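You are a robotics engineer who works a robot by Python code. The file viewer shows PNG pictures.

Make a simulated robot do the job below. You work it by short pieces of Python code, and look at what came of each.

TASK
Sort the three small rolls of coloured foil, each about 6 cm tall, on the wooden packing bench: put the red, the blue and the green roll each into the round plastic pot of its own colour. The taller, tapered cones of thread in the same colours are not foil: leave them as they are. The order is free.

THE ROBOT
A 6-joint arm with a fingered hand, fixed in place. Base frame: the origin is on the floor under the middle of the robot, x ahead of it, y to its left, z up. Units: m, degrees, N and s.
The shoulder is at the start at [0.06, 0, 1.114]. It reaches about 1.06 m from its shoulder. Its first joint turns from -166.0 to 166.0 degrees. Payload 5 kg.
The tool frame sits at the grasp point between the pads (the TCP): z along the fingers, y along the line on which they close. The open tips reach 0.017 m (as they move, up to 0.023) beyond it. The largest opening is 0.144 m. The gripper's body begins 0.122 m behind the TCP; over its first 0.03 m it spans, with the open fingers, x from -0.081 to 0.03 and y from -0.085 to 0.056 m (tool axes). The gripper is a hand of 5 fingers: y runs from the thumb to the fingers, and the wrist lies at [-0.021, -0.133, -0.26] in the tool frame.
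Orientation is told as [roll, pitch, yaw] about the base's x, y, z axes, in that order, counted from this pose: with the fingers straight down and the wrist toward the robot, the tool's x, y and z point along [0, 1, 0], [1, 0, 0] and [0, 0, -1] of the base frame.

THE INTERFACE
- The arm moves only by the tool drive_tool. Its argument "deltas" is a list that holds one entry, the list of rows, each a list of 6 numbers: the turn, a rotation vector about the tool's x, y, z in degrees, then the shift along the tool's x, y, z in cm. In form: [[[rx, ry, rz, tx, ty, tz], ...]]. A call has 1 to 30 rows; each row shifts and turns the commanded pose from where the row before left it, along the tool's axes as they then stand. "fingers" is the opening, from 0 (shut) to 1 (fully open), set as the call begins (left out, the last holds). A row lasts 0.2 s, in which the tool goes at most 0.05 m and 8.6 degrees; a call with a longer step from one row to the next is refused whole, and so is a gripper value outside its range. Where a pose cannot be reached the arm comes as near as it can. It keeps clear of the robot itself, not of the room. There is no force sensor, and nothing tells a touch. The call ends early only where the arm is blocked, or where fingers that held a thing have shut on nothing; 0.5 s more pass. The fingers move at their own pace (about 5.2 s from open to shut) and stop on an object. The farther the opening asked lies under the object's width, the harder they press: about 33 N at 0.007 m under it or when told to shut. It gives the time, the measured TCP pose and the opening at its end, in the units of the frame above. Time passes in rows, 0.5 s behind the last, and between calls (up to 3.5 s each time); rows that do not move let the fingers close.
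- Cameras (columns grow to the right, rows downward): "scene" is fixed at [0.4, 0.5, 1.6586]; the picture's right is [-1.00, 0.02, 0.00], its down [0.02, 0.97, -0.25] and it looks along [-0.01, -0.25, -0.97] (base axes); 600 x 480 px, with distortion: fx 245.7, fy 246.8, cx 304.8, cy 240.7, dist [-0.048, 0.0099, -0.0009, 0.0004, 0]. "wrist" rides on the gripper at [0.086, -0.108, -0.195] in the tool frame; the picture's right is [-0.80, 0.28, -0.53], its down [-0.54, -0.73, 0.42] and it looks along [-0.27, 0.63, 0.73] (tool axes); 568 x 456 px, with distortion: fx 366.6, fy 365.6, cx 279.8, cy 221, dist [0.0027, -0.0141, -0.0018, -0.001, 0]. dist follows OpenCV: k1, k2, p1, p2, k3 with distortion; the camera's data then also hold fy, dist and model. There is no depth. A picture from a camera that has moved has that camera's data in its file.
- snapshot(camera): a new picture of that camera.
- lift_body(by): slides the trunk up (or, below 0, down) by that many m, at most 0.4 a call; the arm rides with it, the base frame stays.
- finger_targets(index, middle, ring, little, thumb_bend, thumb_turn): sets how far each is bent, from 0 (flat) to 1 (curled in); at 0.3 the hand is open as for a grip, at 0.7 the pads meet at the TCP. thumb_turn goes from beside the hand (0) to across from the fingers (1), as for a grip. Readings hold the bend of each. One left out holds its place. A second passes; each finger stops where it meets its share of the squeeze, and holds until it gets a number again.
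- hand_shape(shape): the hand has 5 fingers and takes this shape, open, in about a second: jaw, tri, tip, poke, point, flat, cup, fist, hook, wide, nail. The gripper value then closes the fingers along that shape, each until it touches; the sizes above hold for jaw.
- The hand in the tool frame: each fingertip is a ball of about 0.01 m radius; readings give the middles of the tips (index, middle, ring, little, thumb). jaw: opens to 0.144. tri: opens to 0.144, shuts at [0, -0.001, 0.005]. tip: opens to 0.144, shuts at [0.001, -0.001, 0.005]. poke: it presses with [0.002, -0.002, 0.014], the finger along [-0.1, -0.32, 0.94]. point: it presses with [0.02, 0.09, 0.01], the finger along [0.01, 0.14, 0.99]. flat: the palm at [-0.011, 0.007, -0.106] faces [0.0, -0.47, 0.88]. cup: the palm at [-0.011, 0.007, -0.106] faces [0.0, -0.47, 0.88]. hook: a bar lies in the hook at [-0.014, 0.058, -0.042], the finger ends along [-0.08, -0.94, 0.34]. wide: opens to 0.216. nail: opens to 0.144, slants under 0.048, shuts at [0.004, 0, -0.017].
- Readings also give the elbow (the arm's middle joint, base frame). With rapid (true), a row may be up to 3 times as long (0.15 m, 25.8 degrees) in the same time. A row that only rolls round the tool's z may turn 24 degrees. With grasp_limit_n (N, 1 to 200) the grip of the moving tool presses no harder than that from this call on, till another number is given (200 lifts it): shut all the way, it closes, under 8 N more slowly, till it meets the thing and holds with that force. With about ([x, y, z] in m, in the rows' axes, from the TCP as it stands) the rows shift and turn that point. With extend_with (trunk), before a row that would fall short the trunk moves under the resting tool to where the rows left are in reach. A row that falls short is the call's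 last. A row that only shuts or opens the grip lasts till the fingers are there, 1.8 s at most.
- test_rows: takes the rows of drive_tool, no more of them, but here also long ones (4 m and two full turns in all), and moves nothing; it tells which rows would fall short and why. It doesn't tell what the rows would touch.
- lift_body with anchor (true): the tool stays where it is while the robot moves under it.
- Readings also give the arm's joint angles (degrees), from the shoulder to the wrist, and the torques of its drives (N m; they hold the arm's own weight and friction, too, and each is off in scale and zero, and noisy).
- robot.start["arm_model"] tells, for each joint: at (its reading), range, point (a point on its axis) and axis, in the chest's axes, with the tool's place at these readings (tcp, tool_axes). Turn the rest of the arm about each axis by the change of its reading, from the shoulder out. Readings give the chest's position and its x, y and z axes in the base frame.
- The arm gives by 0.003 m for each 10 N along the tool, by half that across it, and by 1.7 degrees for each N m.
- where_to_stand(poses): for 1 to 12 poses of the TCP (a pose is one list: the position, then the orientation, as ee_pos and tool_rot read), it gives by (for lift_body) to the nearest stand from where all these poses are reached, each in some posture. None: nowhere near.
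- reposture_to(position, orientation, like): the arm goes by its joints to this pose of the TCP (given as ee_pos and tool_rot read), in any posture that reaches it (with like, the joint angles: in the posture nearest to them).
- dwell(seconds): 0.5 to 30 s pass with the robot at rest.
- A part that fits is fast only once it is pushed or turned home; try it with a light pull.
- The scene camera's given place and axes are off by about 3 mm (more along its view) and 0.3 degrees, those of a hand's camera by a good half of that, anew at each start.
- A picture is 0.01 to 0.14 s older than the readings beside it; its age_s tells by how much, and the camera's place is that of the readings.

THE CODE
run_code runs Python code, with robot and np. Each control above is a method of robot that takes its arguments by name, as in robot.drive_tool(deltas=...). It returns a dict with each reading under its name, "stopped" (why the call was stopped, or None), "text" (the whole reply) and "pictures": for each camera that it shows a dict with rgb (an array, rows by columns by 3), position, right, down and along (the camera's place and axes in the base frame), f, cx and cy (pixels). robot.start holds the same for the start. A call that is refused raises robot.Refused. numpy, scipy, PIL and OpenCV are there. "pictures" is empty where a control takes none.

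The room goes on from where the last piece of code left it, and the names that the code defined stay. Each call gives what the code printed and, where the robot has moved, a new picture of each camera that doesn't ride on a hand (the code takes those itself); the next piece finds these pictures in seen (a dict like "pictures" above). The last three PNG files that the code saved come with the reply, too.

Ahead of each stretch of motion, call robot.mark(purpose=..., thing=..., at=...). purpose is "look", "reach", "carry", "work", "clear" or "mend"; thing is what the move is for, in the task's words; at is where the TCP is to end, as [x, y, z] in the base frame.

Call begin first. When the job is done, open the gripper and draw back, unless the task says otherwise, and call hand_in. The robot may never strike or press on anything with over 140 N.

Request:
begin()

```text
The code runs in /workdir/runs/start0.
t: 0.0
ee_pos: [0.5139, 0.162, 1.1807]
tool_rot: [0.0, -0.1, 0.0]
width: 0.1436
shape: jaw
bend: [0.3, 0.3, 0.3, 0.3, 0.3, 0.97]
fingertips: [[0.0092, 0.0808, 0.0053], [-0.0154, 0.0816, 0.0053], [-0.0393, 0.0832, 0.0003], [-0.0607, 0.0808, -0.0257], [0.0001, -0.0833, 0.0038]]
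joint angles: [-23.6, -16.4, 0.0, 115.0, -33.8, 56.5, 16.9]
joint torques: [-0.49, -17.72, 0.58, -12.85, -0.63, -2.82, -0.05]
elbow: [0.0041, -0.0259, 1.4626]
trunk travel left (down, up): [-0.523, 0.067]
chest position: [0.0007, 0.0006, 1.1133]
chest axes: [[1.0, -0.0004, -0.0004], [0.0004, 1.0, -0.0007], [0.0004, 0.0007, 1.0]]
at 0 s; pictures: scene
```

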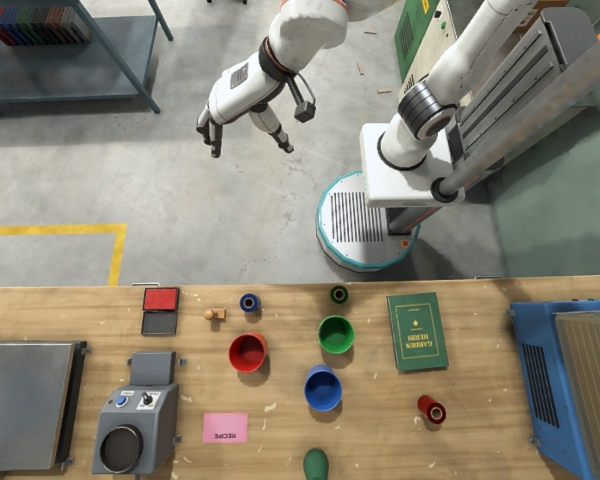

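```python
from PIL import Image
import cv2, json
s=robot.start
print(s.keys())
for k,v in s.items():
    if k not in('pictures',): print(k,v)
p=s['pictures']['scene']
print({k:v for k,v in p.items() if k!='rgb'})
im=Image.fromarray(p['rgb'])
im.resize((1500,1200),Image.LANCZOS).save('full.png')
im.crop((190,265,470,480)).resize((1400,1075),Image.BICUBIC).save('crop.png')
w=robot.snapshot(camera='wrist')
print(w['text'])
Image.fromarray(w['pictures']['wrist']['rgb']).resize((1136,912),Image.BICUBIC).save('w.png')
```

```text
dict_keys(['stopped', 'text', 't', 'ee_pos', 'tool_rot', 'width', 'shape', 'bend', 'fingertips', 'joint angles', 'joint torques', 'elbow', 'trunk travel left (down, up)', 'chest position', 'chest axes', 'pictures', 'arm_model'])
stopped None
text t: 0.0
ee_pos: [0.5139, 0.162, 1.1807]
tool_rot: [0.0, -0.1, 0.0]
width: 0.1436
shape: jaw
bend: [0.3, 0.3, 0.3, 0.3, 0.3, 0.97]
fingertips: [[0.0092, 0.0808, 0.0053], [-0.0154, 0.0816, 0.0053], [-0.0393, 0.0832, 0.0003], [-0.0607, 0.0808, -0.0257], [0.0001, -0.0833, 0.0038]]
joint angles: [-23.6, -16.4, 0.0, 115.0, -33.8, 56.5, 16.9]
joint torques: [-0.49, -17.72, 0.58, -12.85, -0.63, -2.82, -0.05]
elbow: [0.0041, -0.0259, 1.4626]
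trunk travel left (down, up): [-0.523, 0.067]
chest position: [0.0007, 0.0006, 1.1133]
chest axes: [[1.0, -0.0004, -0.0004], [0.0004, 1.0, -0.0007], [0.0004, 0.0007, 1.0]]
t 0.0
ee_pos [0.5139, 0.162, 1.1807]
tool_rot [0.0, -0.1, 0.0]
width 0.1436
shape jaw
bend [0.3, 0.3, 0.3, 0.3, 0.3, 0.97]
fingertips [[0.0092, 0.0808, 0.0053], [-0.0154, 0.0816, 0.0053], [-0.0393, 0.0832, 0.0003], [-0.0607, 0.0808, -0.0257], [0.0001, -0.0833, 0.0038]]
joint angles [-23.6, -16.4, 0.0, 115.0, -33.8, 56.5, 16.9]
joint torques [-0.49, -17.72, 0.58, -12.85, -0.63, -2.82, -0.05]
elbow [0.0041, -0.0259, 1.4626]
trunk travel left (down, up) [-0.523, 0.067]
chest position [0.0007, 0.0006, 1.1133]
chest axes [[1.0, -0.0004, -0.0004], [0.0004, 1.0, -0.0007], [0.0004, 0.0007, 1.0]]
arm_model {'at': [-23.56, -16.44, 0.0, 114.96, -33.78, 56.51, 16.87], 'range': [[-164.0, 164.0], [-84.0, 118.0], [0.0, 0.0], [2.0, 147.0], [-164.0, 164.0], [-164.0, 164.0], [-172.0, 172.0]], 'point': [[0.0597, -0.0007, -0.1714], [0.0596, -0.0008, 0.0003], [0.032, -0.0129, 0.102], [0.0021, -0.026, 0.3506], [0.1264, 0.0282, 0.3699], [0.3794, 0.1385, 0.3287], [0.4215, 0.1386, 0.2728]], 'axis': [[0.0004, 0.0007, -1.0], [-0.3998, 0.9166, 0.0005], [0.0, 0.0, 0.0], [-0.3998, 0.9166, 0.0005], [0.9065, 0.3955, -0.1476], [0.1005, 0.8294, -0.5496], [0.6019, 0.001, -0.7986]], 'slides': [False, False, False, False, False, False, False], 'tcp': [0.5127, 0.1601, 0.0686], 'tool_axes': [[0.0001, 1.0, 0.0013], [1.0, -0.0001, 0.0001], [0.0001, 0.0013, -1.0]]}
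{'position': array([0.4   , 0.5   , 1.6586]), 'right': array([-0.9998,  0.0207,  0.    ]), 'down': array([ 0.0201,  0.9687, -0.2475]), 'along': array([-0.0051, -0.2474, -0.9689]), 'f': 245.7, 'cx': 304.8, 'cy': 240.7, 'fy': 246.8, 'dist': array([-0.048 ,  0.0099, -0.0009,  0.0004,  0.    ]), 'model': 'radial', 'age_s': 0.041}
taken
at 0 s; pictures: full.png, crop.png, w.png
```

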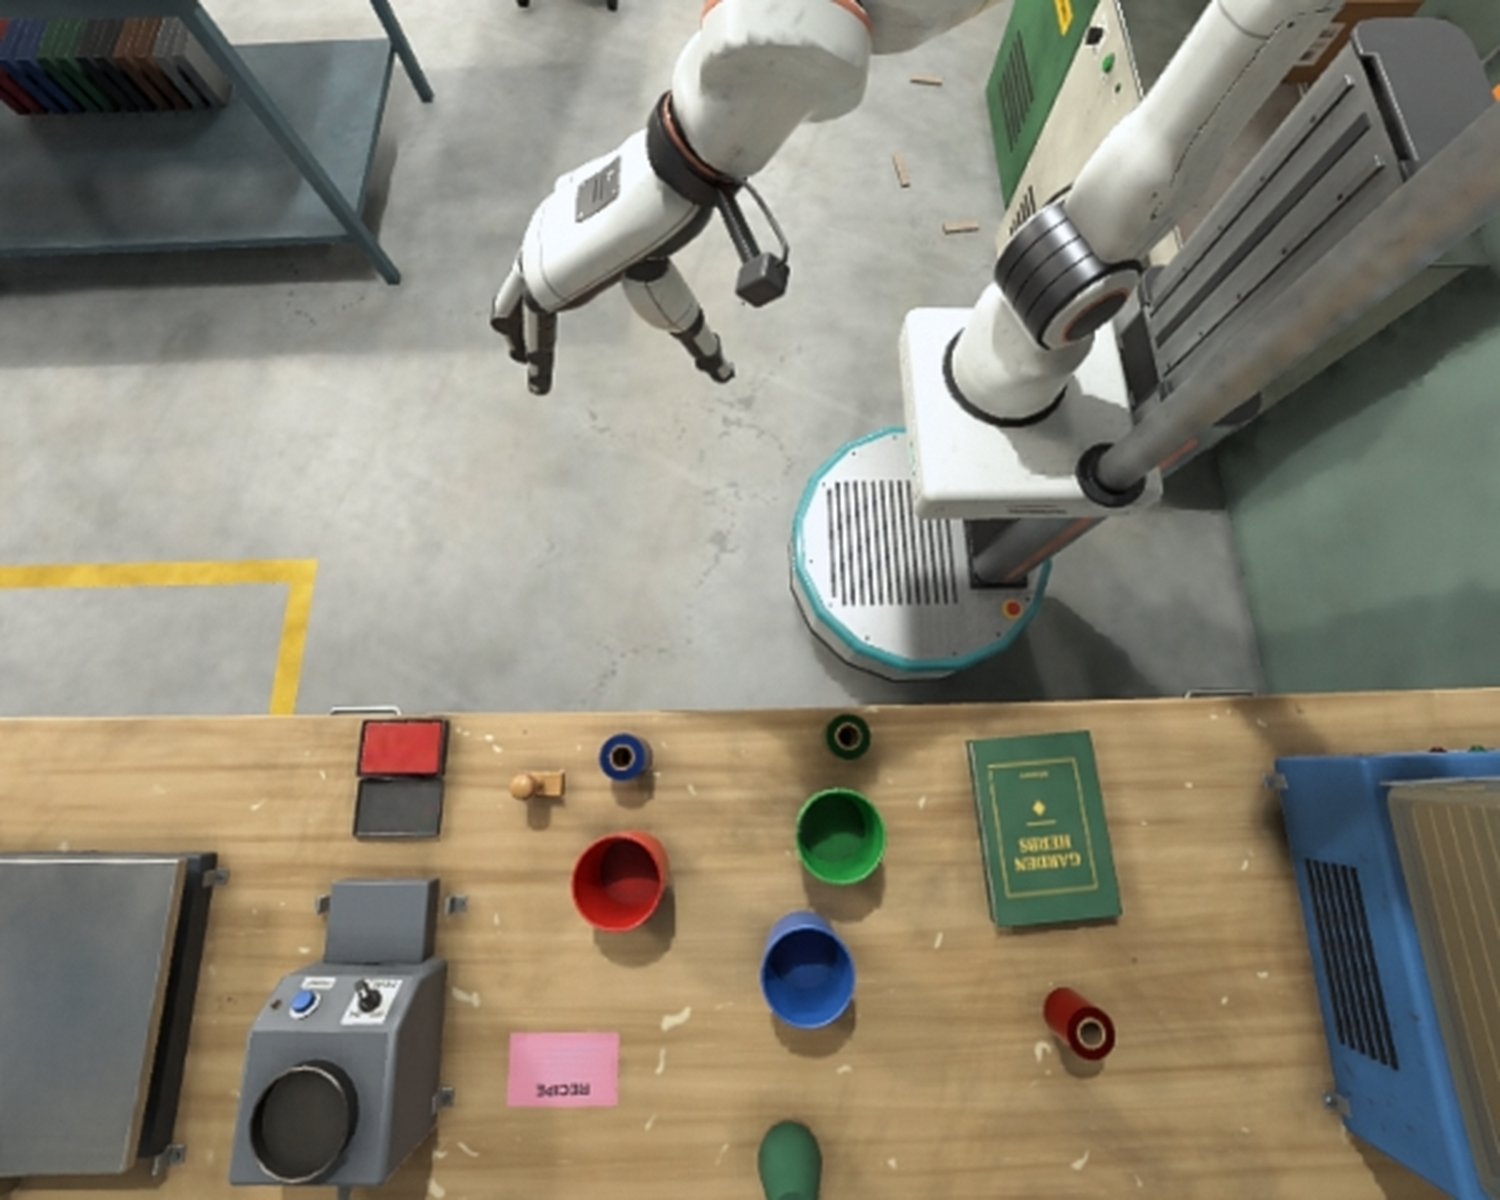

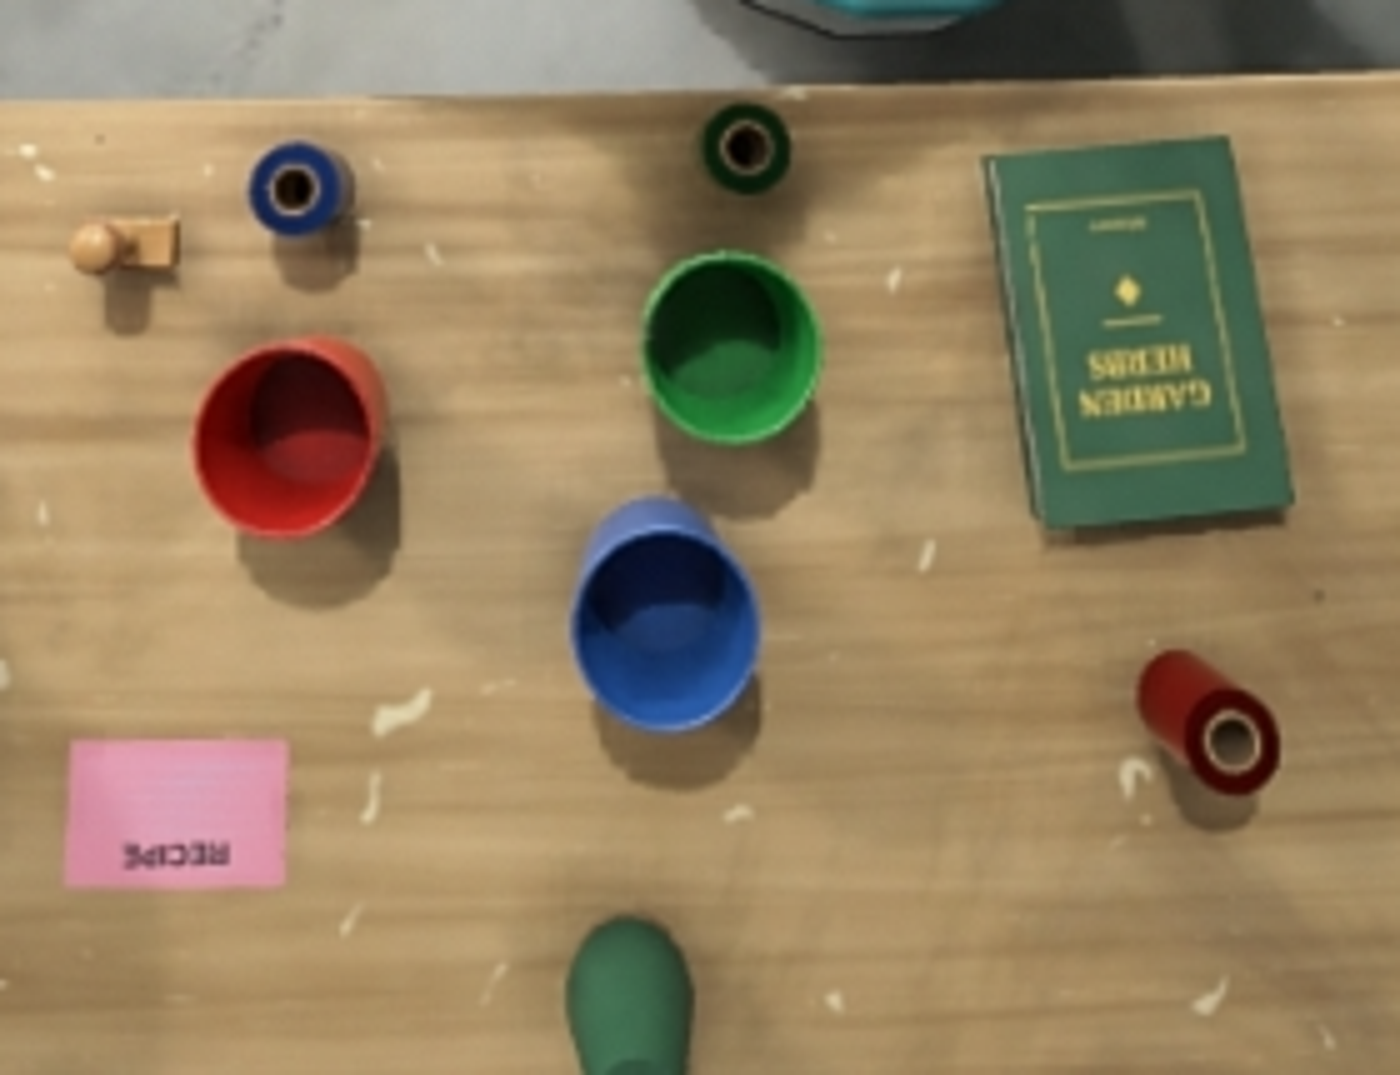

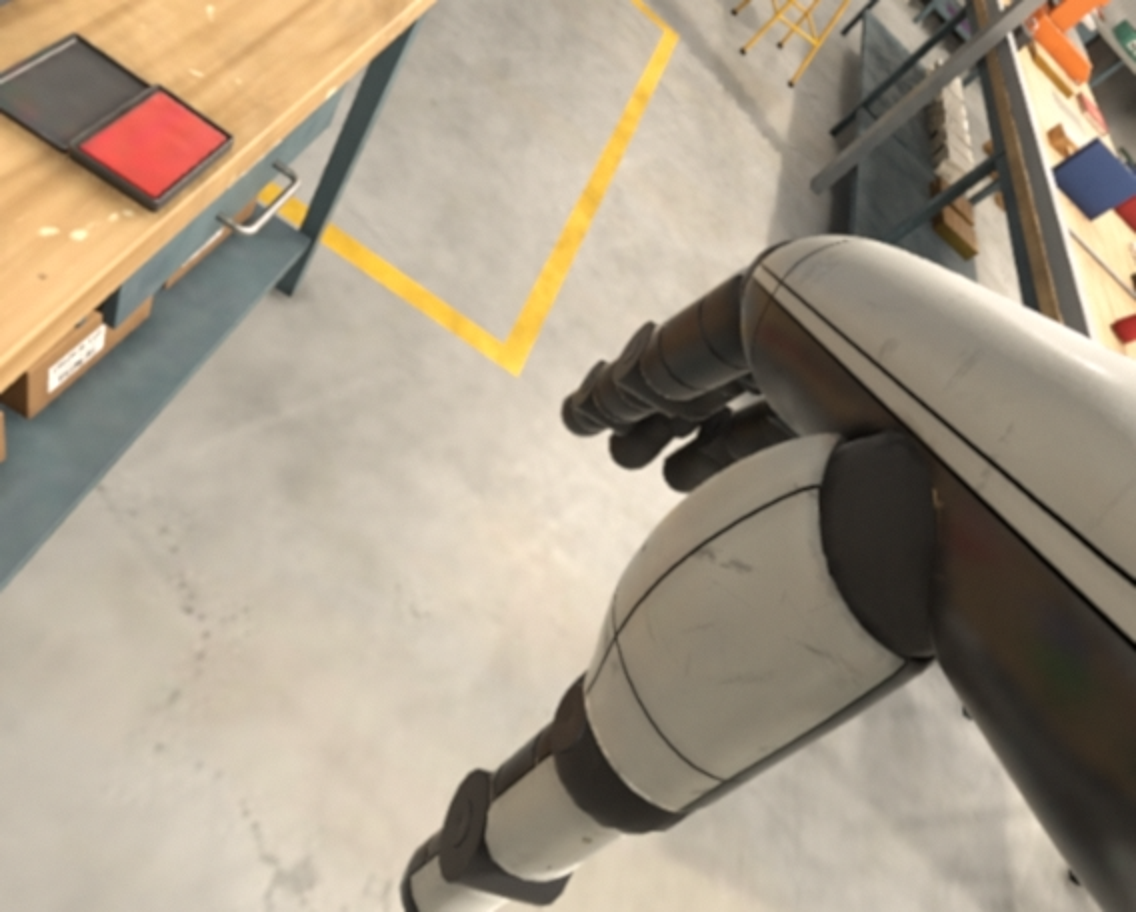

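```python
from scipy.spatial.transform import Rotation as Rot
from scipy.optimize import least_squares
S0=s['pictures']['scene']; W0=w['pictures']['wrist']
print({k:v for k,v in W0.items() if k!='rgb'})
def KK(p): return np.array([[p['f'],0,p['cx']],[0,p.get('fy',p['f']),p['cy']],[0,0,1]])
def RR(p): return np.array([p['right'],p['down'],p['along']])
def ray(p,uv):
    n=cv2.undistortPointsIter(np.array([[uv]],float),KK(p),np.array(p['dist']),None,None,(3,50,1e-10))[0,0]
    d=RR(p).T@np.array([n[0],n[1],1.]); return d/np.linalg.norm(d)
def onz(p,uv,z):
    d=ray(p,uv); o=np.array(p['position']); return o+d*(z-o[2])/d[2]
def proj(p,X):
    X=np.atleast_2d(np.array(X,float)); c=(X-p['position'])@RR(p).T
    return cv2.projectPoints(c,np.zeros(3),np.zeros(3),KK(p),np.array(p['dist']))[0][:,0]
def tri(obs):
    A=np.zeros((3,3));b=np.zeros(3)
    for p,uv in obs:
        d=ray(p,uv);M=np.eye(3)-np.outer(d,d);A+=M;b+=M@p['position']
    X=np.linalg.solve(A,b)
    return X,[np.round(proj(p,X)[0]-uv,1) for p,uv in obs]
def crop(p,box,k,name):
    im=Image.fromarray(p['rgb']).crop(box); im=im.resize((im.width*k,im.height*k),Image.BICUBIC); im.save(name); return im
crop(S0,(130,275,200,345),14,'a.png'); crop(W0,(0,0,160,130),7,'b.png')
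```

```text
{'position': array([0.4062, 0.2472, 1.3761]), 'right': array([ 0.2834, -0.7961,  0.5348]), 'down': array([-0.7259, -0.5424, -0.4228]), 'along': array([ 0.6266, -0.2683, -0.7316]), 'f': 366.6, 'cx': 279.8, 'cy': 221.0, 'fy': 365.6, 'dist': array([ 0.0027, -0.0141, -0.0018, -0.001 ,  0.    ]), 'model': 'radial', 'age_s': 0.043}
at 0 s; pictures: a.png, b.png
```

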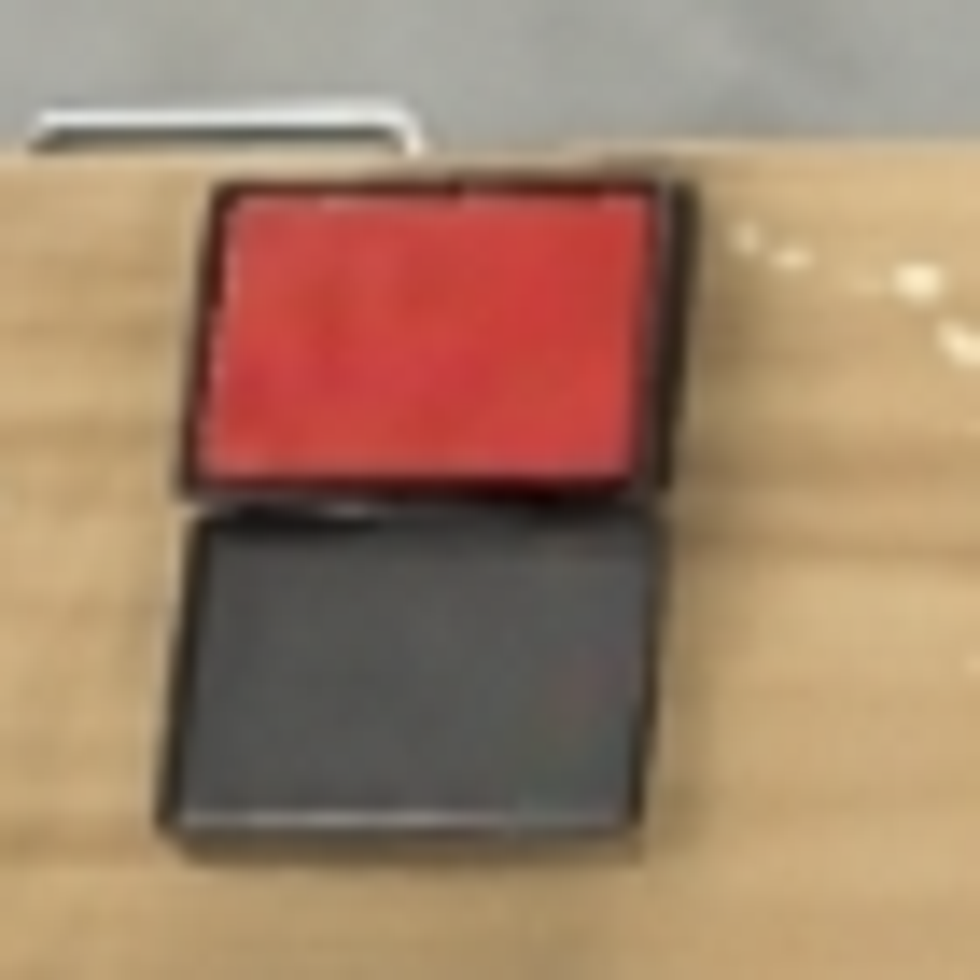

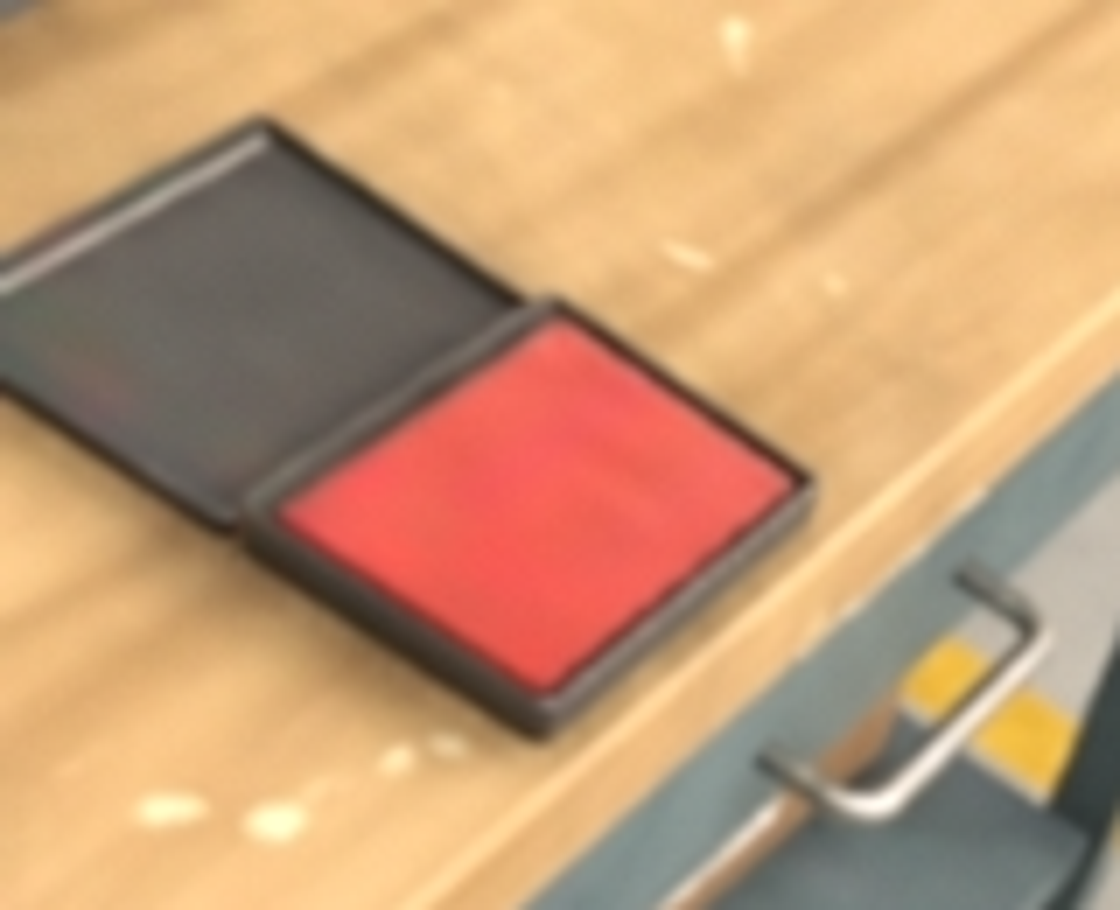

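```python
def c2(box,k,u,v): return np.array([box[0]+(u+.5)/k-.5,box[1]+(v+.5)/k-.5])
A=lambda u,v:c2((130,275),14,u,v); B=lambda u,v:c2((0,0),7,u,v)
for a,b in [((226,198),(799,485)),((652,194),(542,697)),((632,480),(276,516)),((198,476),(562,316)),((916,281),(276,820)),((790,258),(397,760)),((745,238),(448,746))]:
    print(tri([(S0,A(*a)),(W0,B(*b))]))
crop(S0,(220,280,290,385),11,'a.png'); crop(S0,(295,275,375,420),8,'b.png'); crop(S0,(405,385,460,440),18,'c.png')
```

```text
(array([0.91061205, 0.44715409, 0.87240358]), [array([-0.1, -0. ]), array([-0.2,  0.1])])
(array([0.810638  , 0.44727342, 0.87173417]), [array([-0.1, -0. ]), array([-0.2,  0.1])])
(array([0.81102345, 0.50986945, 0.87031795]), [array([-0.5, -0.2]), array([-1.1,  0.4])])
(array([0.90870279, 0.50861734, 0.87390583]), [array([-0.2, -0.1]), array([-0.5,  0.2])])
(array([0.75345571, 0.4667717 , 0.85892192]), [array([-0.1, -0. ]), array([-0.3,  0.1])])
(array([0.78360362, 0.46120277, 0.85882409]), [array([-0.1, -0.1]), array([-0.4,  0.1])])
(array([0.79419405, 0.45666187, 0.85935474]), [array([-0.1, -0. ]), array([-0.3,  0.1])])
at 0 s; pictures: a.png, b.png, c.png
```

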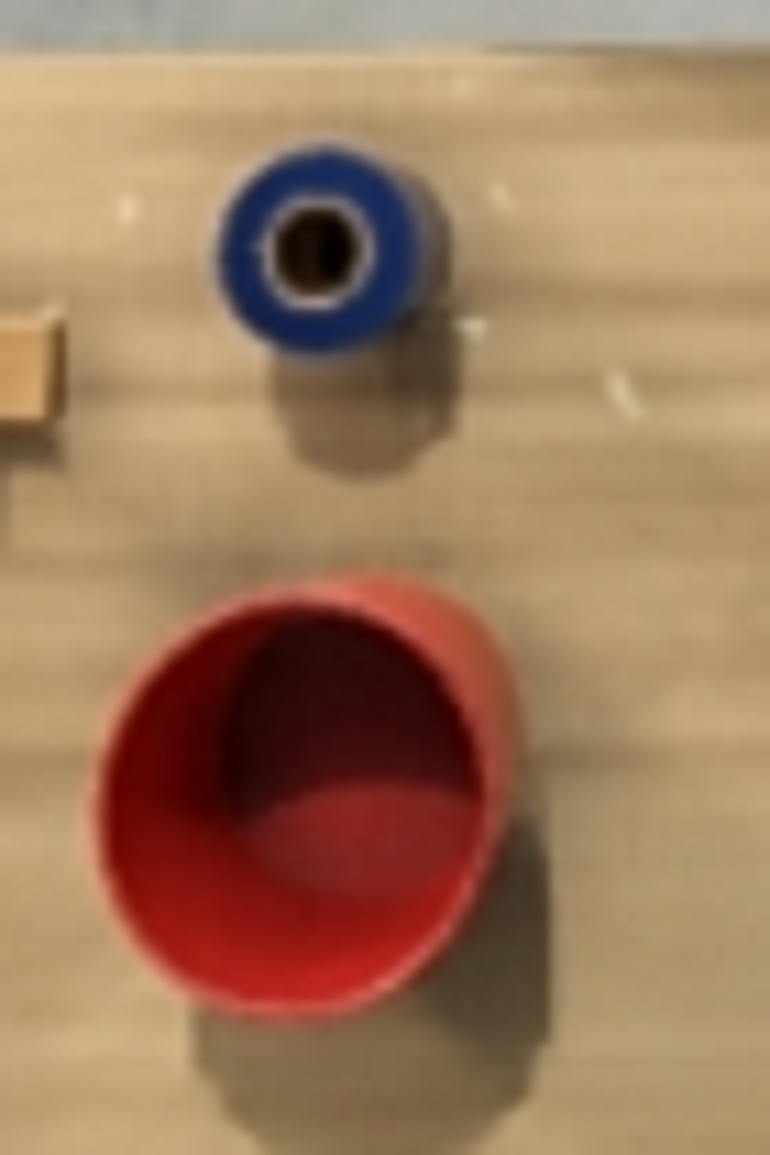

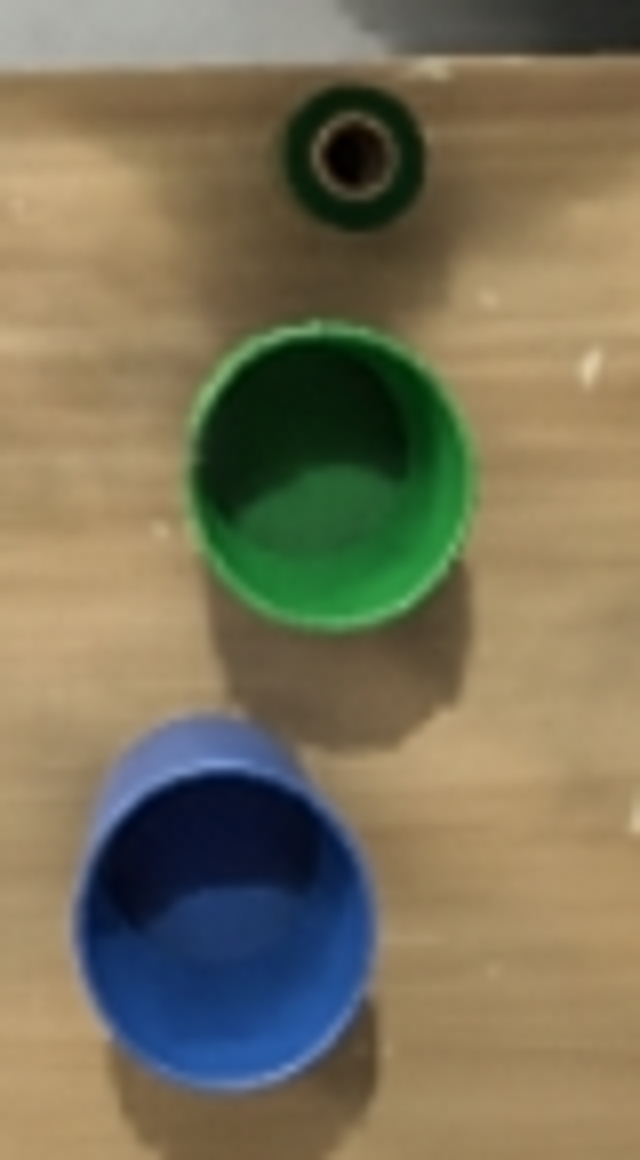

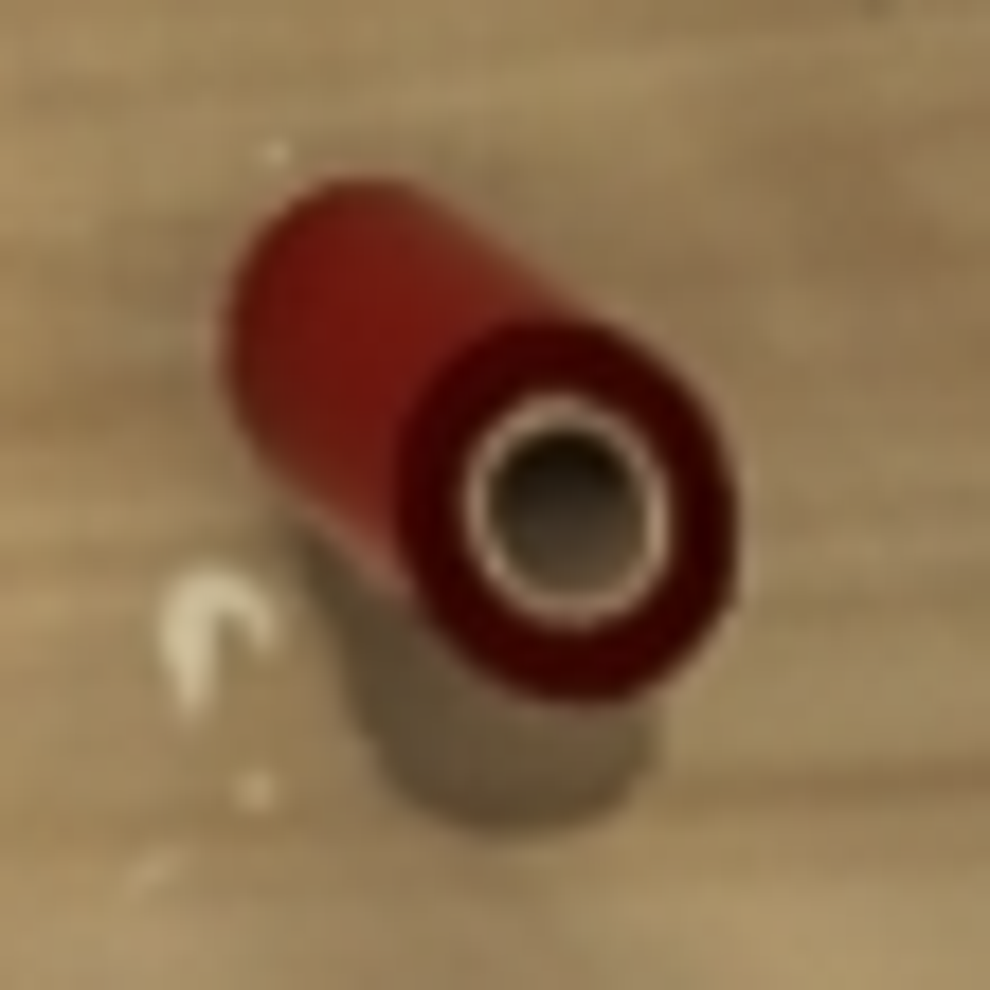

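```python
ZT=0.859
def circ(p,pts,z):
    P=np.array([onz(p,q,z)[:2] for q in pts])
    r=least_squares(lambda x:np.linalg.norm(P-x[:2],axis=1)-x[2],[*P.mean(0),0.03])
    return np.round(r.x,4),np.round(np.abs(r.fun).max(),4)
A=lambda L:[c2((220,280),11,*q) for q in L]; B=lambda L:[c2((295,275),8,*q) for q in L]; C=lambda L:[c2((405,385),18,*q) for q in L]
tops={'blue':A([(217,255),(322,146),(420,250),(315,357)]),'green':B([(283,157),(354,84),(426,157),(355,231)]),'red':C([(395,490),(550,318),(740,530),(585,706),(690,378),(450,640)])}
for k,v in tops.items():
    for h in(.055,.06,.065,.07): print(k,h,circ(S0,v,ZT+h))
print('redbase',circ(S0,C([(222,340),(365,177),(270,222),(240,430),(410,185)]),ZT))
rims={'red':A([(92,825),(305,585),(503,790),(285,1022),(160,650),(440,950)]),'green':B([(184,470),(325,320),(479,480),(335,632)]),'blue':B([(74,925),(222,758),(378,930),(230,1093)])}
for k,v in rims.items():
    for h in(.06,.07,.08,.09,.10): print(k,h,circ(S0,v,ZT+h))
bots={'red':A([(220,760),(250,850),(360,903),(470,850),(260,650)]),'green':B([(410,445),(305,555),(235,525),(385,375),(380,520)]),'blue':B([(322,850),(215,962),(130,920),(300,920),(106,865)])}
for k,v in bots.items(): print('bot',k,circ(S0,v,ZT+.003))
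print('bluebase',circ(S0,B([(210,712),(140,742),(275,738),(112,785)]),ZT))
print('cone',onz(S0,(316,464),ZT),onz(S0,(316,448),ZT), 'stamp',onz(S0,(219,313.5),ZT),onz(S0,(208.5,314.5),ZT+.07))
print('book',[onz(S0,q,ZT+.02) for q in[(387,296),(435,292),(449,365),(398,370)]])
print('blue machine',[onz(S0,q,ZT) for q in[(511,304),(537,450)]], 'edge',onz(S0,(300,283.5),ZT))
```

```text
blue 0.055 (array([0.5665, 0.4937, 0.0275]), np.float64(0.0001))
blue 0.06 (array([0.5653, 0.4938, 0.0273]), np.float64(0.0001))
blue 0.065 (array([0.5642, 0.4938, 0.0271]), np.float64(0.0001))
blue 0.07 (array([0.5631, 0.4939, 0.0269]), np.float64(0.0001))
green 0.055 (array([0.2982, 0.4754, 0.0267]), np.float64(0.0001))
green 0.06 (array([0.2989, 0.4755, 0.0265]), np.float64(0.0001))
green 0.065 (array([0.2995, 0.4757, 0.0263]), np.float64(0.0001))
green 0.07 (array([0.3002, 0.4759, 0.0261]), np.float64(0.0001))
red 0.055 (array([0.0475, 0.801 , 0.0267]), np.float64(0.0005))
red 0.06 (array([0.0498, 0.799 , 0.0265]), np.float64(0.0005))
red 0.065 (array([0.0522, 0.797 , 0.0263]), np.float64(0.0005))
red 0.07 (array([0.0546, 0.7949, 0.0261]), np.float64(0.0005))
redbase (array([0.0495, 0.7995, 0.0268]), np.float64(0.0003))
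red 0.06 (array([0.5671, 0.631 , 0.0525]), np.float64(0.0006))
red 0.07 (array([0.5648, 0.6293, 0.0518]), np.float64(0.0005))
red 0.08 (array([0.5626, 0.6275, 0.0511]), np.float64(0.0005))
red 0.09 (array([0.5603, 0.6257, 0.0504]), np.float64(0.0005))
red 0.1 (array([0.558 , 0.6239, 0.0497]), np.float64(0.0005))
green 0.06 (array([0.3127, 0.5861, 0.0528]), np.float64(0.0001))
green 0.07 (array([0.3139, 0.5849, 0.0521]), np.float64(0.0001))
green 0.08 (array([0.3151, 0.5837, 0.0514]), np.float64(0.0001))
green 0.09 (array([0.3163, 0.5826, 0.0507]), np.float64(0.0001))
green 0.1 (array([0.3175, 0.5814, 0.0499]), np.float64(0.0001))
blue 0.06 (array([0.3557, 0.7316, 0.0523]), np.float64(0.0003))
blue 0.07 (array([0.3563, 0.7285, 0.0516]), np.float64(0.0003))
blue 0.08 (array([0.3569, 0.7253, 0.0509]), np.float64(0.0003))
blue 0.09 (array([0.3575, 0.7222, 0.0502]), np.float64(0.0003))
blue 0.1 (array([0.3581, 0.7191, 0.0494]), np.float64(0.0003))
bot red (array([0.5619, 0.6282, 0.0398]), np.float64(0.0003))
bot green (array([0.3161, 0.581 , 0.0406]), np.float64(0.0004))
bot blue (array([0.3559, 0.7222, 0.0405]), np.float64(0.0004))
bluebase (array([0.3568, 0.7164, 0.0389]), np.float64(0.0002))
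cone [0.37794578 0.94185144 0.859     ] [0.37675306 0.90184323 0.859     ] stamp [0.67135551 0.52629536 0.859     ] [0.6780336  0.52645743 0.929     ]
book [array([0.14318353, 0.48362818, 0.879     ]), array([-0.01111852,  0.47589262,  0.879     ]), array([-0.02448447,  0.68970717,  0.879     ]), array([0.13026065, 0.69728882, 0.879     ])]
blue machine [array([-0.26979366,  0.52172407,  0.859     ]), array([-0.26194443,  0.93252117,  0.859     ])] edge [0.41420123 0.43719056 0.859     ]
at 0 s; pictures: none, as the robot has not moved
```

```python
from scipy.spatial.transform import Slerp
from scipy.interpolate import BSpline
R0=np.array([[0,1,0],[1,0,0],[0,0,-1.]]).T
def Rof(rpy): return Rot.from_euler('xyz',rpy,degrees=True).as_matrix()@R0
cmd={'p':np.array(s['ee_pos']),'rpy':np.array(s['tool_rot'],float)}
def rows_from(p,rpy,poses):
    R=Rof(rpy);rows=[]
    for q,r in poses:
        R2=Rof(r)
        rows.append([*Rot.from_matrix(R.T@R2).as_rotvec(degrees=True),*(100*R.T@(np.array(q)-p))]); p=np.array(q);R=R2
    return [[float(x) for x in r] for r in rows]
def spline(ctrl,vmax=0.04,wmax=7.,acc=0.014):
    # ctrl: rows of x,y,z,roll,pitch,yaw ; clamped B-spline, timed with soft start and stop
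    c=np.array(ctrl,float);k=min(3,len(c)-1)
    t=np.r_[[0]*k,np.linspace(0,1,len(c)-k+1),[1]*k]
    P=BSpline(t,c,k)(np.linspace(0,1,801)); d=np.diff(P,axis=0)
    ds=np.maximum(np.linalg.norm(d[:,:3],axis=1),np.linalg.norm(d[:,3:],axis=1)*vmax/wmax)
    L=np.r_[0,np.cumsum(ds)]
    for n in range(1,80):
        i=np.arange(n); v=np.minimum(vmax,acc*np.minimum(i+.6,n-i-.5))
        if v.sum()>=L[-1]: break
    ss=np.cumsum(v)/v.sum()*L[-1]
    Q=np.array([np.interp(ss,L,P[:,j]) for j in range(6)]).T
    return [(q[:3],q[3:]) for q in Q]
def here(): return [*cmd['p'],*cmd['rpy']]
def show(r):
    print({k:r.get(k) for k in('stopped','t','ee_pos','tool_rot','width','bend','fingertips','joint angles','joint torques','elbow','chest position')})
def go(poses,**kw):
    r=robot.drive_tool(deltas=[rows_from(cmd['p'],cmd['rpy'],poses)],**kw)
    cmd['p']=np.array(poses[-1][0]);cmd['rpy']=np.array(poses[-1][1]); show(r); return r
print('pole',onz(S0,(445,188),0.92),onz(S0,(403,152),0.92))
seq=[((.565,.494,1.0),(0,0,40)),((.565,.494,.915),(0,0,40)),((.565,.494,1.03),(0,0,40)),((.357,.723,1.03),(0,0,45)),((.357,.723,.95),(0,0,45)),((.357,.723,1.02),(0,0,45)),((.299,.4755,1.0),(0,0,20)),((.299,.4755,.915),(0,0,20)),((.299,.4755,1.03),(0,0,20)),((.316,.583,1.03),(0,0,30)),((.316,.583,.95),(0,0,30)),((.316,.583,1.03),(0,0,30)),((.05,.799,1.0),(0,0,70)),((.05,.799,.915),(0,0,70)),((.05,.799,1.05),(0,0,70)),((.562,.627,1.05),(0,0,50)),((.562,.627,.95),(0,0,50))]
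print(robot.test_rows(deltas=[rows_from(cmd['p'],cmd['rpy'],seq)])['text'])
AM=s['arm_model']
def fk(q):
    T=np.eye(4);pts=[]
    for a0,a,pt,ax in zip(AM['at'],q,AM['point'],AM['axis']):
        pts.append((T@np.r_[pt,1])[:3])
        R=Rot.from_rotvec(np.array(ax)*np.radians(a-a0)).as_matrix();M=np.eye(4);M[:3,:3]=R;M[:3,3]=pt-R@pt;T=T@M
    ch=np.array(s['chest position'])
    return (T@np.r_[AM['tcp'],1])[:3]+ch,T[:3,:3]@np.array(AM['tool_axes']).T,np.array(pts)+ch
def ik(p,rpy,q0):
    def f(q):
        a,R,_=fk(q);return np.r_[a-p,.3*Rot.from_matrix(R.T@Rof(rpy)).as_rotvec(),1e-6*(q-q0)]
    return least_squares(f,q0).x
q=np.array(AM['at'])
for p_,r_ in seq:
    q=ik(np.array(p_),r_,q);print(p_,r_,np.round(q),np.round(fk(q)[2][3],2))
```

```text
pole [-0.075407    0.14066384  0.92      ] [0.04966507 0.00311492 0.92      ]
every row is in reach
fingertips at the last pose, as now bent (base frame): [[0.606, 0.694, 0.946], [0.626, 0.679, 0.945], [0.644, 0.665, 0.951], [0.659, 0.648, 0.977], [0.508, 0.563, 0.948]]
(0.565, 0.494, 1.0) (0, 0, 40) [-43.  26.   0.  92. -12.  30.  -1.] [0.2  0.13 1.41]
(0.565, 0.494, 0.915) (0, 0, 40) [-43.  32.   0.  95. -12.  18.   5.] [0.22 0.15 1.39]
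(0.565, 0.494, 1.03) (0, 0, 40) [-43.  24.   0.  90. -13.  34.  -2.] [0.19 0.12 1.42]
(0.357, 0.723, 1.03) (0, 0, 45) [-70.  38.   0.  69. -36.  48.  26.] [0.14 0.23 1.37]
(0.357, 0.723, 0.95) (0, 0, 45) [-70.  42.   0.  74. -38.  39.  35.] [0.15 0.25 1.35]
(0.357, 0.723, 1.02) (0, 0, 45) [-70.  38.   0.  70. -36.  47.  27.] [0.14 0.23 1.37]
(0.299, 0.4755, 1.0) (0, 0, 20) [-74.   5.   0. 120. -60.  48.  74.] [0.08 0.07 1.46]
(0.299, 0.4755, 0.915) (0, 0, 20) [-74.  13.  -0. 124. -70.  40.  92.] [0.09 0.11 1.45]
(0.299, 0.4755, 1.03) (0, 0, 20) [-74.   3.  -0. 118. -57.  52.  68.] [0.08 0.05 1.47]
(0.316, 0.583, 1.03) (0, 0, 30) [-73.  16.   0. 101. -51.  48.  56.] [0.1  0.13 1.44]
(0.316, 0.583, 0.95) (0, 0, 30) [-73.  22.   0. 105. -58.  39.  69.] [0.11 0.16 1.43]
(0.316, 0.583, 1.03) (0, 0, 30) [-73.  16.   0. 101. -51.  48.  56.] [0.1  0.13 1.44]
(0.05, 0.799, 1.0) (0, 0, 70) [-93.  42.   0.  66. -34.  46.  24.] [0.05 0.26 1.35]
(0.05, 0.799, 0.915) (0, 0, 70) [-93.  47.   0.  70. -36.  36.  33.] [0.04 0.28 1.33]
(0.05, 0.799, 1.05) (0, 0, 70) [-93.  40.   0.  62. -33.  52.  19.] [0.05 0.26 1.36]
(0.562, 0.627, 1.05) (0, 0, 50) [-50.  41.   0.  61. -12.  48. -13.] [0.23 0.2  1.36]
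(0.562, 0.627, 0.95) (0, 0, 50) [-50.  45.   0.  68.  -9.  34.  -9.] [0.24 0.21 1.34]
at 0 s; pictures: scene
```

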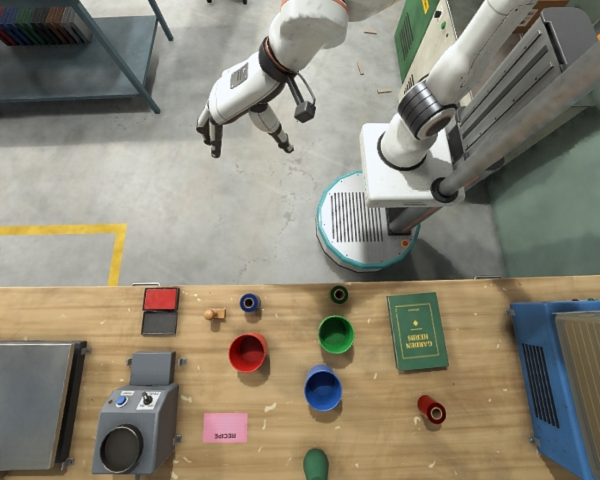

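```python
robot.mark(purpose='reach',thing='blue roll of foil',at=[0.563,0.496,0.912])
r=robot.hand_shape(shape='tri'); show(r)
P=spline([here(),[.54,.33,1.15,0,0,20],[.563,.496,1.09,0,0,40],[.563,.496,.985,0,0,40]])
print(len(P))
r=go(P,fingers=0.58)
def wrist(name='w.png'):
    p=robot.snapshot(camera='wrist')['pictures']['wrist'];Image.fromarray(p['rgb']).resize((1136,912),Image.BICUBIC).save(name);return p
def scene(box=(150,200,480,480),k=4,name='s.png'):
    p=robot.snapshot(camera='scene')['pictures']['scene'];crop(p,box,k,name);return p
W1=wrist();S1=scene()
```

```text
{'stopped': None, 't': 0.9, 'ee_pos': [0.5135, 0.1619, 1.1807], 'tool_rot': [-0.1, -0.1, -0.1], 'width': 0.1422, 'bend': [0.31, 0.3, 0.94, 0.92, 0.31, 0.97], 'fingertips': [[0.0114, 0.081, 0.0054], [-0.0134, 0.0816, 0.0059], [-0.0365, -0.0095, -0.077], [-0.0521, -0.0136, -0.0798], [0.0001, -0.0833, 0.0038]], 'joint angles': [-23.6, -16.5, 0.0, 115.0, -34.0, 56.6, 17.0], 'joint torques': [-0.48, -17.43, 0.73, -12.55, -0.5, -2.85, -0.01], 'elbow': [0.0014, -0.0263, 1.4664], 'chest position': [0.0006, 0.0006, 1.1133]}
14
{'stopped': None, 't': 4.8, 'ee_pos': [0.5625, 0.4941, 0.9861], 'tool_rot': [0.1, 0.3, 39.9], 'width': 0.0834, 'bend': [0.47, 0.47, 0.95, 0.96, 0.47, 1.0], 'fingertips': [[0.012, 0.0521, 0.0063], [-0.0128, 0.0519, 0.006], [-0.0357, -0.0099, -0.0789], [-0.0524, -0.012, -0.0868], [0.0002, -0.0532, 0.0043]], 'joint angles': [-43.3, 26.4, 0.0, 92.8, -11.7, 27.9, 0.0], 'joint torques': [-0.59, -37.91, 0.54, -12.06, 0.04, -2.74, 0.01], 'elbow': [0.1994, 0.1325, 1.4104], 'chest position': [0.0008, 0.0024, 1.1131]}
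at 5 s; pictures: scene, w.png, s.png
```

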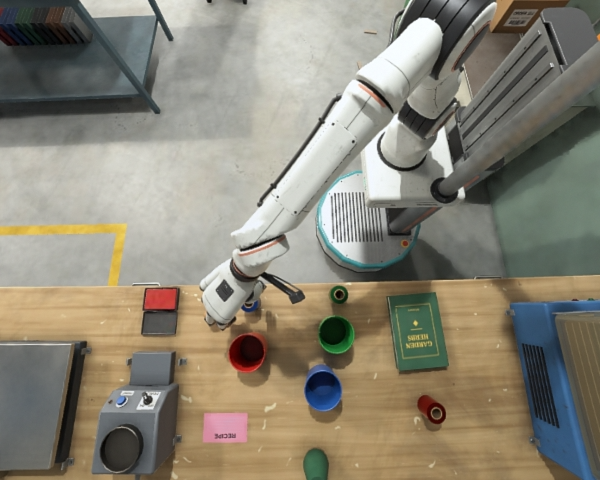

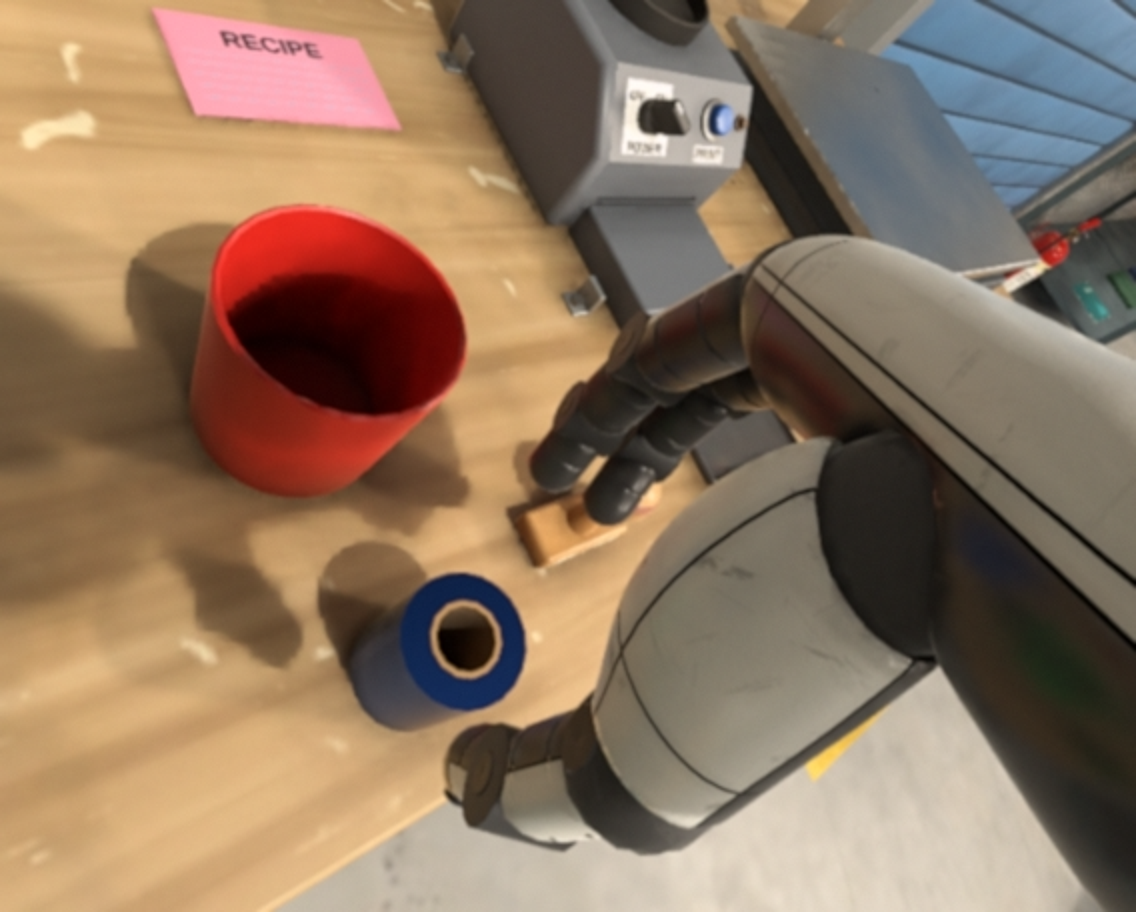

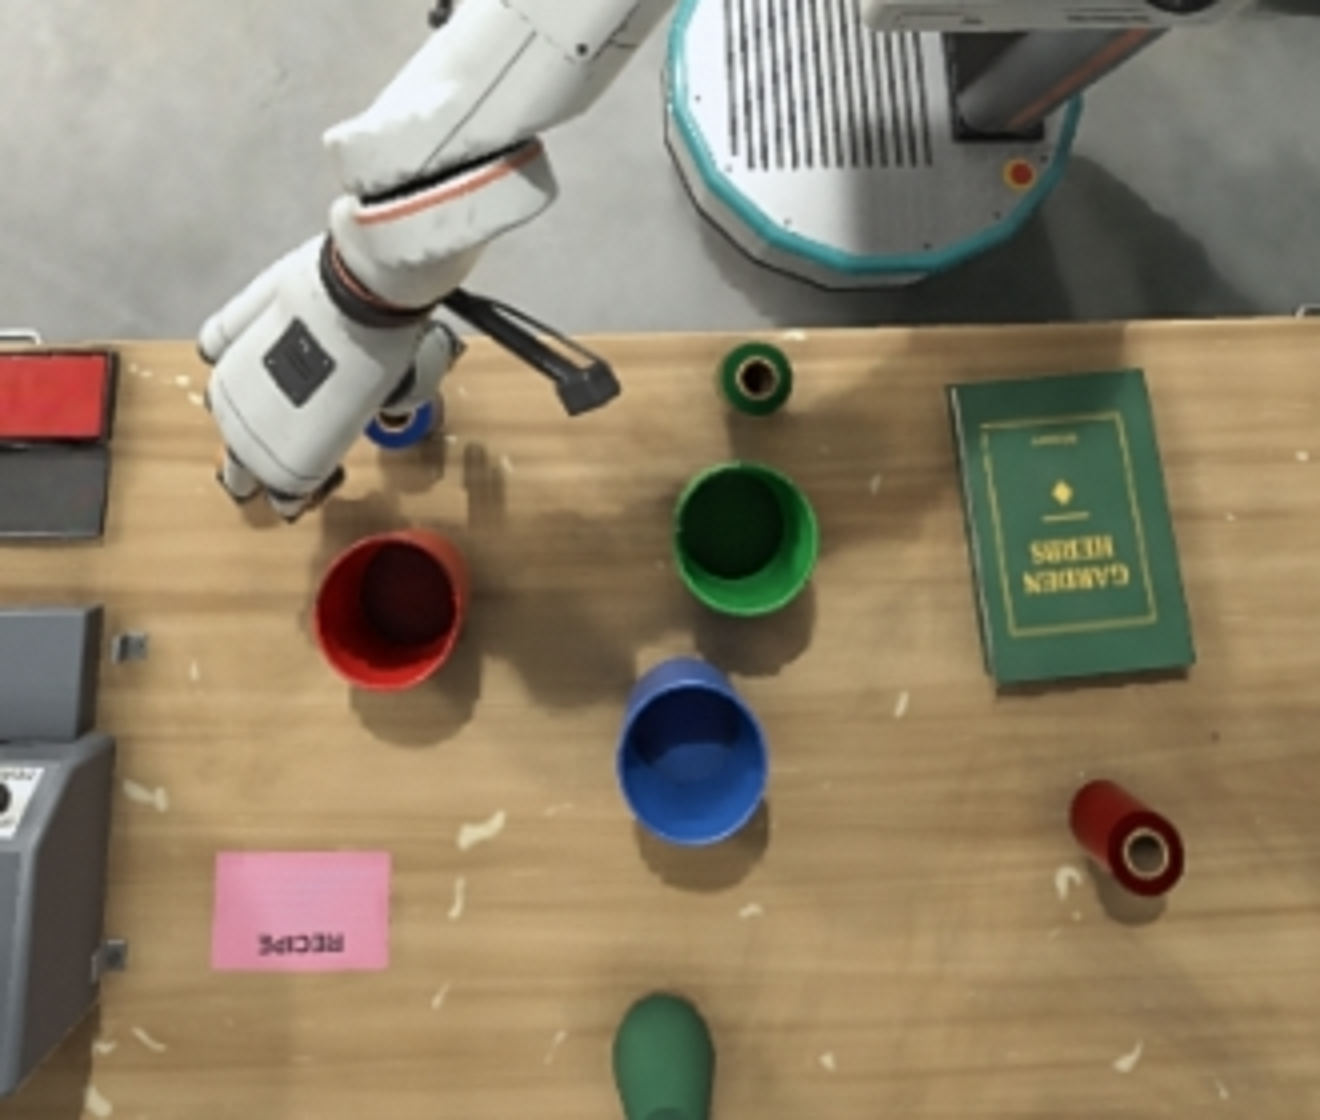

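```python
H=lambda L:[c2((0,0),2,*q) for q in L]
def fit3(obs,x0):
    def f(x):
        return np.concatenate([[np.linalg.norm(onz(p,q,x[2])[:2]-x[:2])-x[3] for q in pts] for p,pts in obs])
    r=least_squares(f,x0);return np.round(r.x,4),np.round(np.abs(r.fun).max(),4)
bt=H([(401,635),(460,573),(526,645),(470,711),(418,592),(508,598),(420,690),(510,690)])
print('blue top',fit3([(S0,tops['blue']),(W1,bt)],[.565,.494,.92,.027]))
print(tri([(S0,c2((220,280),11,318,251)),(W1,H([(466,639)])[0])]))
rr=H([(211,280),(305,205),(467,345),(370,418),(240,225),(410,245),(270,381),(440,399)])
print('red rim',fit3([(S0,rims['red']),(W1,rr)],[.565,.62,.94,.05]))
for z in(.935,.94,.945,.95):print(z,circ(W1,rr,z))
print('red pot base',circ(W1,H([(191,405),(210,455),(250,487),(300,497),(345,485)]),ZT))
print('blue base',circ(W1,H([(352,675),(365,710),(400,729),(425,727)]),ZT))
for a,b in [((203.5,413),(400,129)),((247,412.5),(195,115)),((247,442),(151,8))]:
    print(tri([(S0,a),(W1,H([b])[0])]))
def tips(r):
    return np.array(r['ee_pos'])+np.array(r['fingertips'])@Rof(r['tool_rot']).T
def overlay(p,circles,pts=(),k=2,name='o.png',box=None):
    im=cv2.resize(p['rgb'],None,fx=k,fy=k,interpolation=cv2.INTER_CUBIC)
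    a=np.linspace(0,2*np.pi,60)
    for x,y,z,rad in circles:
        uv=(proj(p,np.c_[x+rad*np.cos(a),y+rad*np.sin(a),z+0*a])+.5)*k-.5
        cv2.polylines(im,[np.round(uv*16).astype(np.int32)],True,(255,255,0),1,cv2.LINE_AA,4)
    for X in pts:
        uv=(proj(p,X)[0]+.5)*k-.5; d=(X-p['position'])@p['along']
        cv2.circle(im,tuple(int(v) for v in uv),int(.01/d*p['f']*k),(0,255,255),1,cv2.LINE_AA)
    im=Image.fromarray(im)
    if box: im=im.crop([b*k for b in box])
    im.save(name)
overlay(W1,[(.5653,.4938,.919,.027),(.5653,.4938,.859,.027),(.5615,.6266,.944,.0507)],tips(r))
```

```text
blue top (array([0.5646, 0.4954, 0.923 , 0.0265]), np.float64(0.0024))
(array([0.56415621, 0.49512577, 0.92438765]), [array([0. , 0.4]), array([0.8, 1.4])])
red rim (array([0.5591, 0.6258, 0.9545, 0.0487]), np.float64(0.0024))
0.935 (array([0.5703, 0.6381, 0.0519]), np.float64(0.001))
0.94 (array([0.5673, 0.6352, 0.0508]), np.float64(0.0009))
0.945 (array([0.5644, 0.6322, 0.0497]), np.float64(0.0009))
0.95 (array([0.5614, 0.6292, 0.0487]), np.float64(0.0009))
red pot base (array([0.5618, 0.6289, 0.0431]), np.float64(0.0002))
blue base (array([0.5673, 0.4962, 0.0258]), np.float64(0.0002))
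(array([0.70052337, 0.80734233, 0.86278916]), [array([0.3, 0.3]), array([1. , 0.5])])
(array([0.57339369, 0.80526228, 0.86439917]), [array([0.2, 0.1]), array([0.6, 0.1])])
(array([0.5728059 , 0.88124274, 0.86384677]), [array([-0.2, -0. ]), array([-0.5, -0.2])])
at 5 s; pictures: o.png
```

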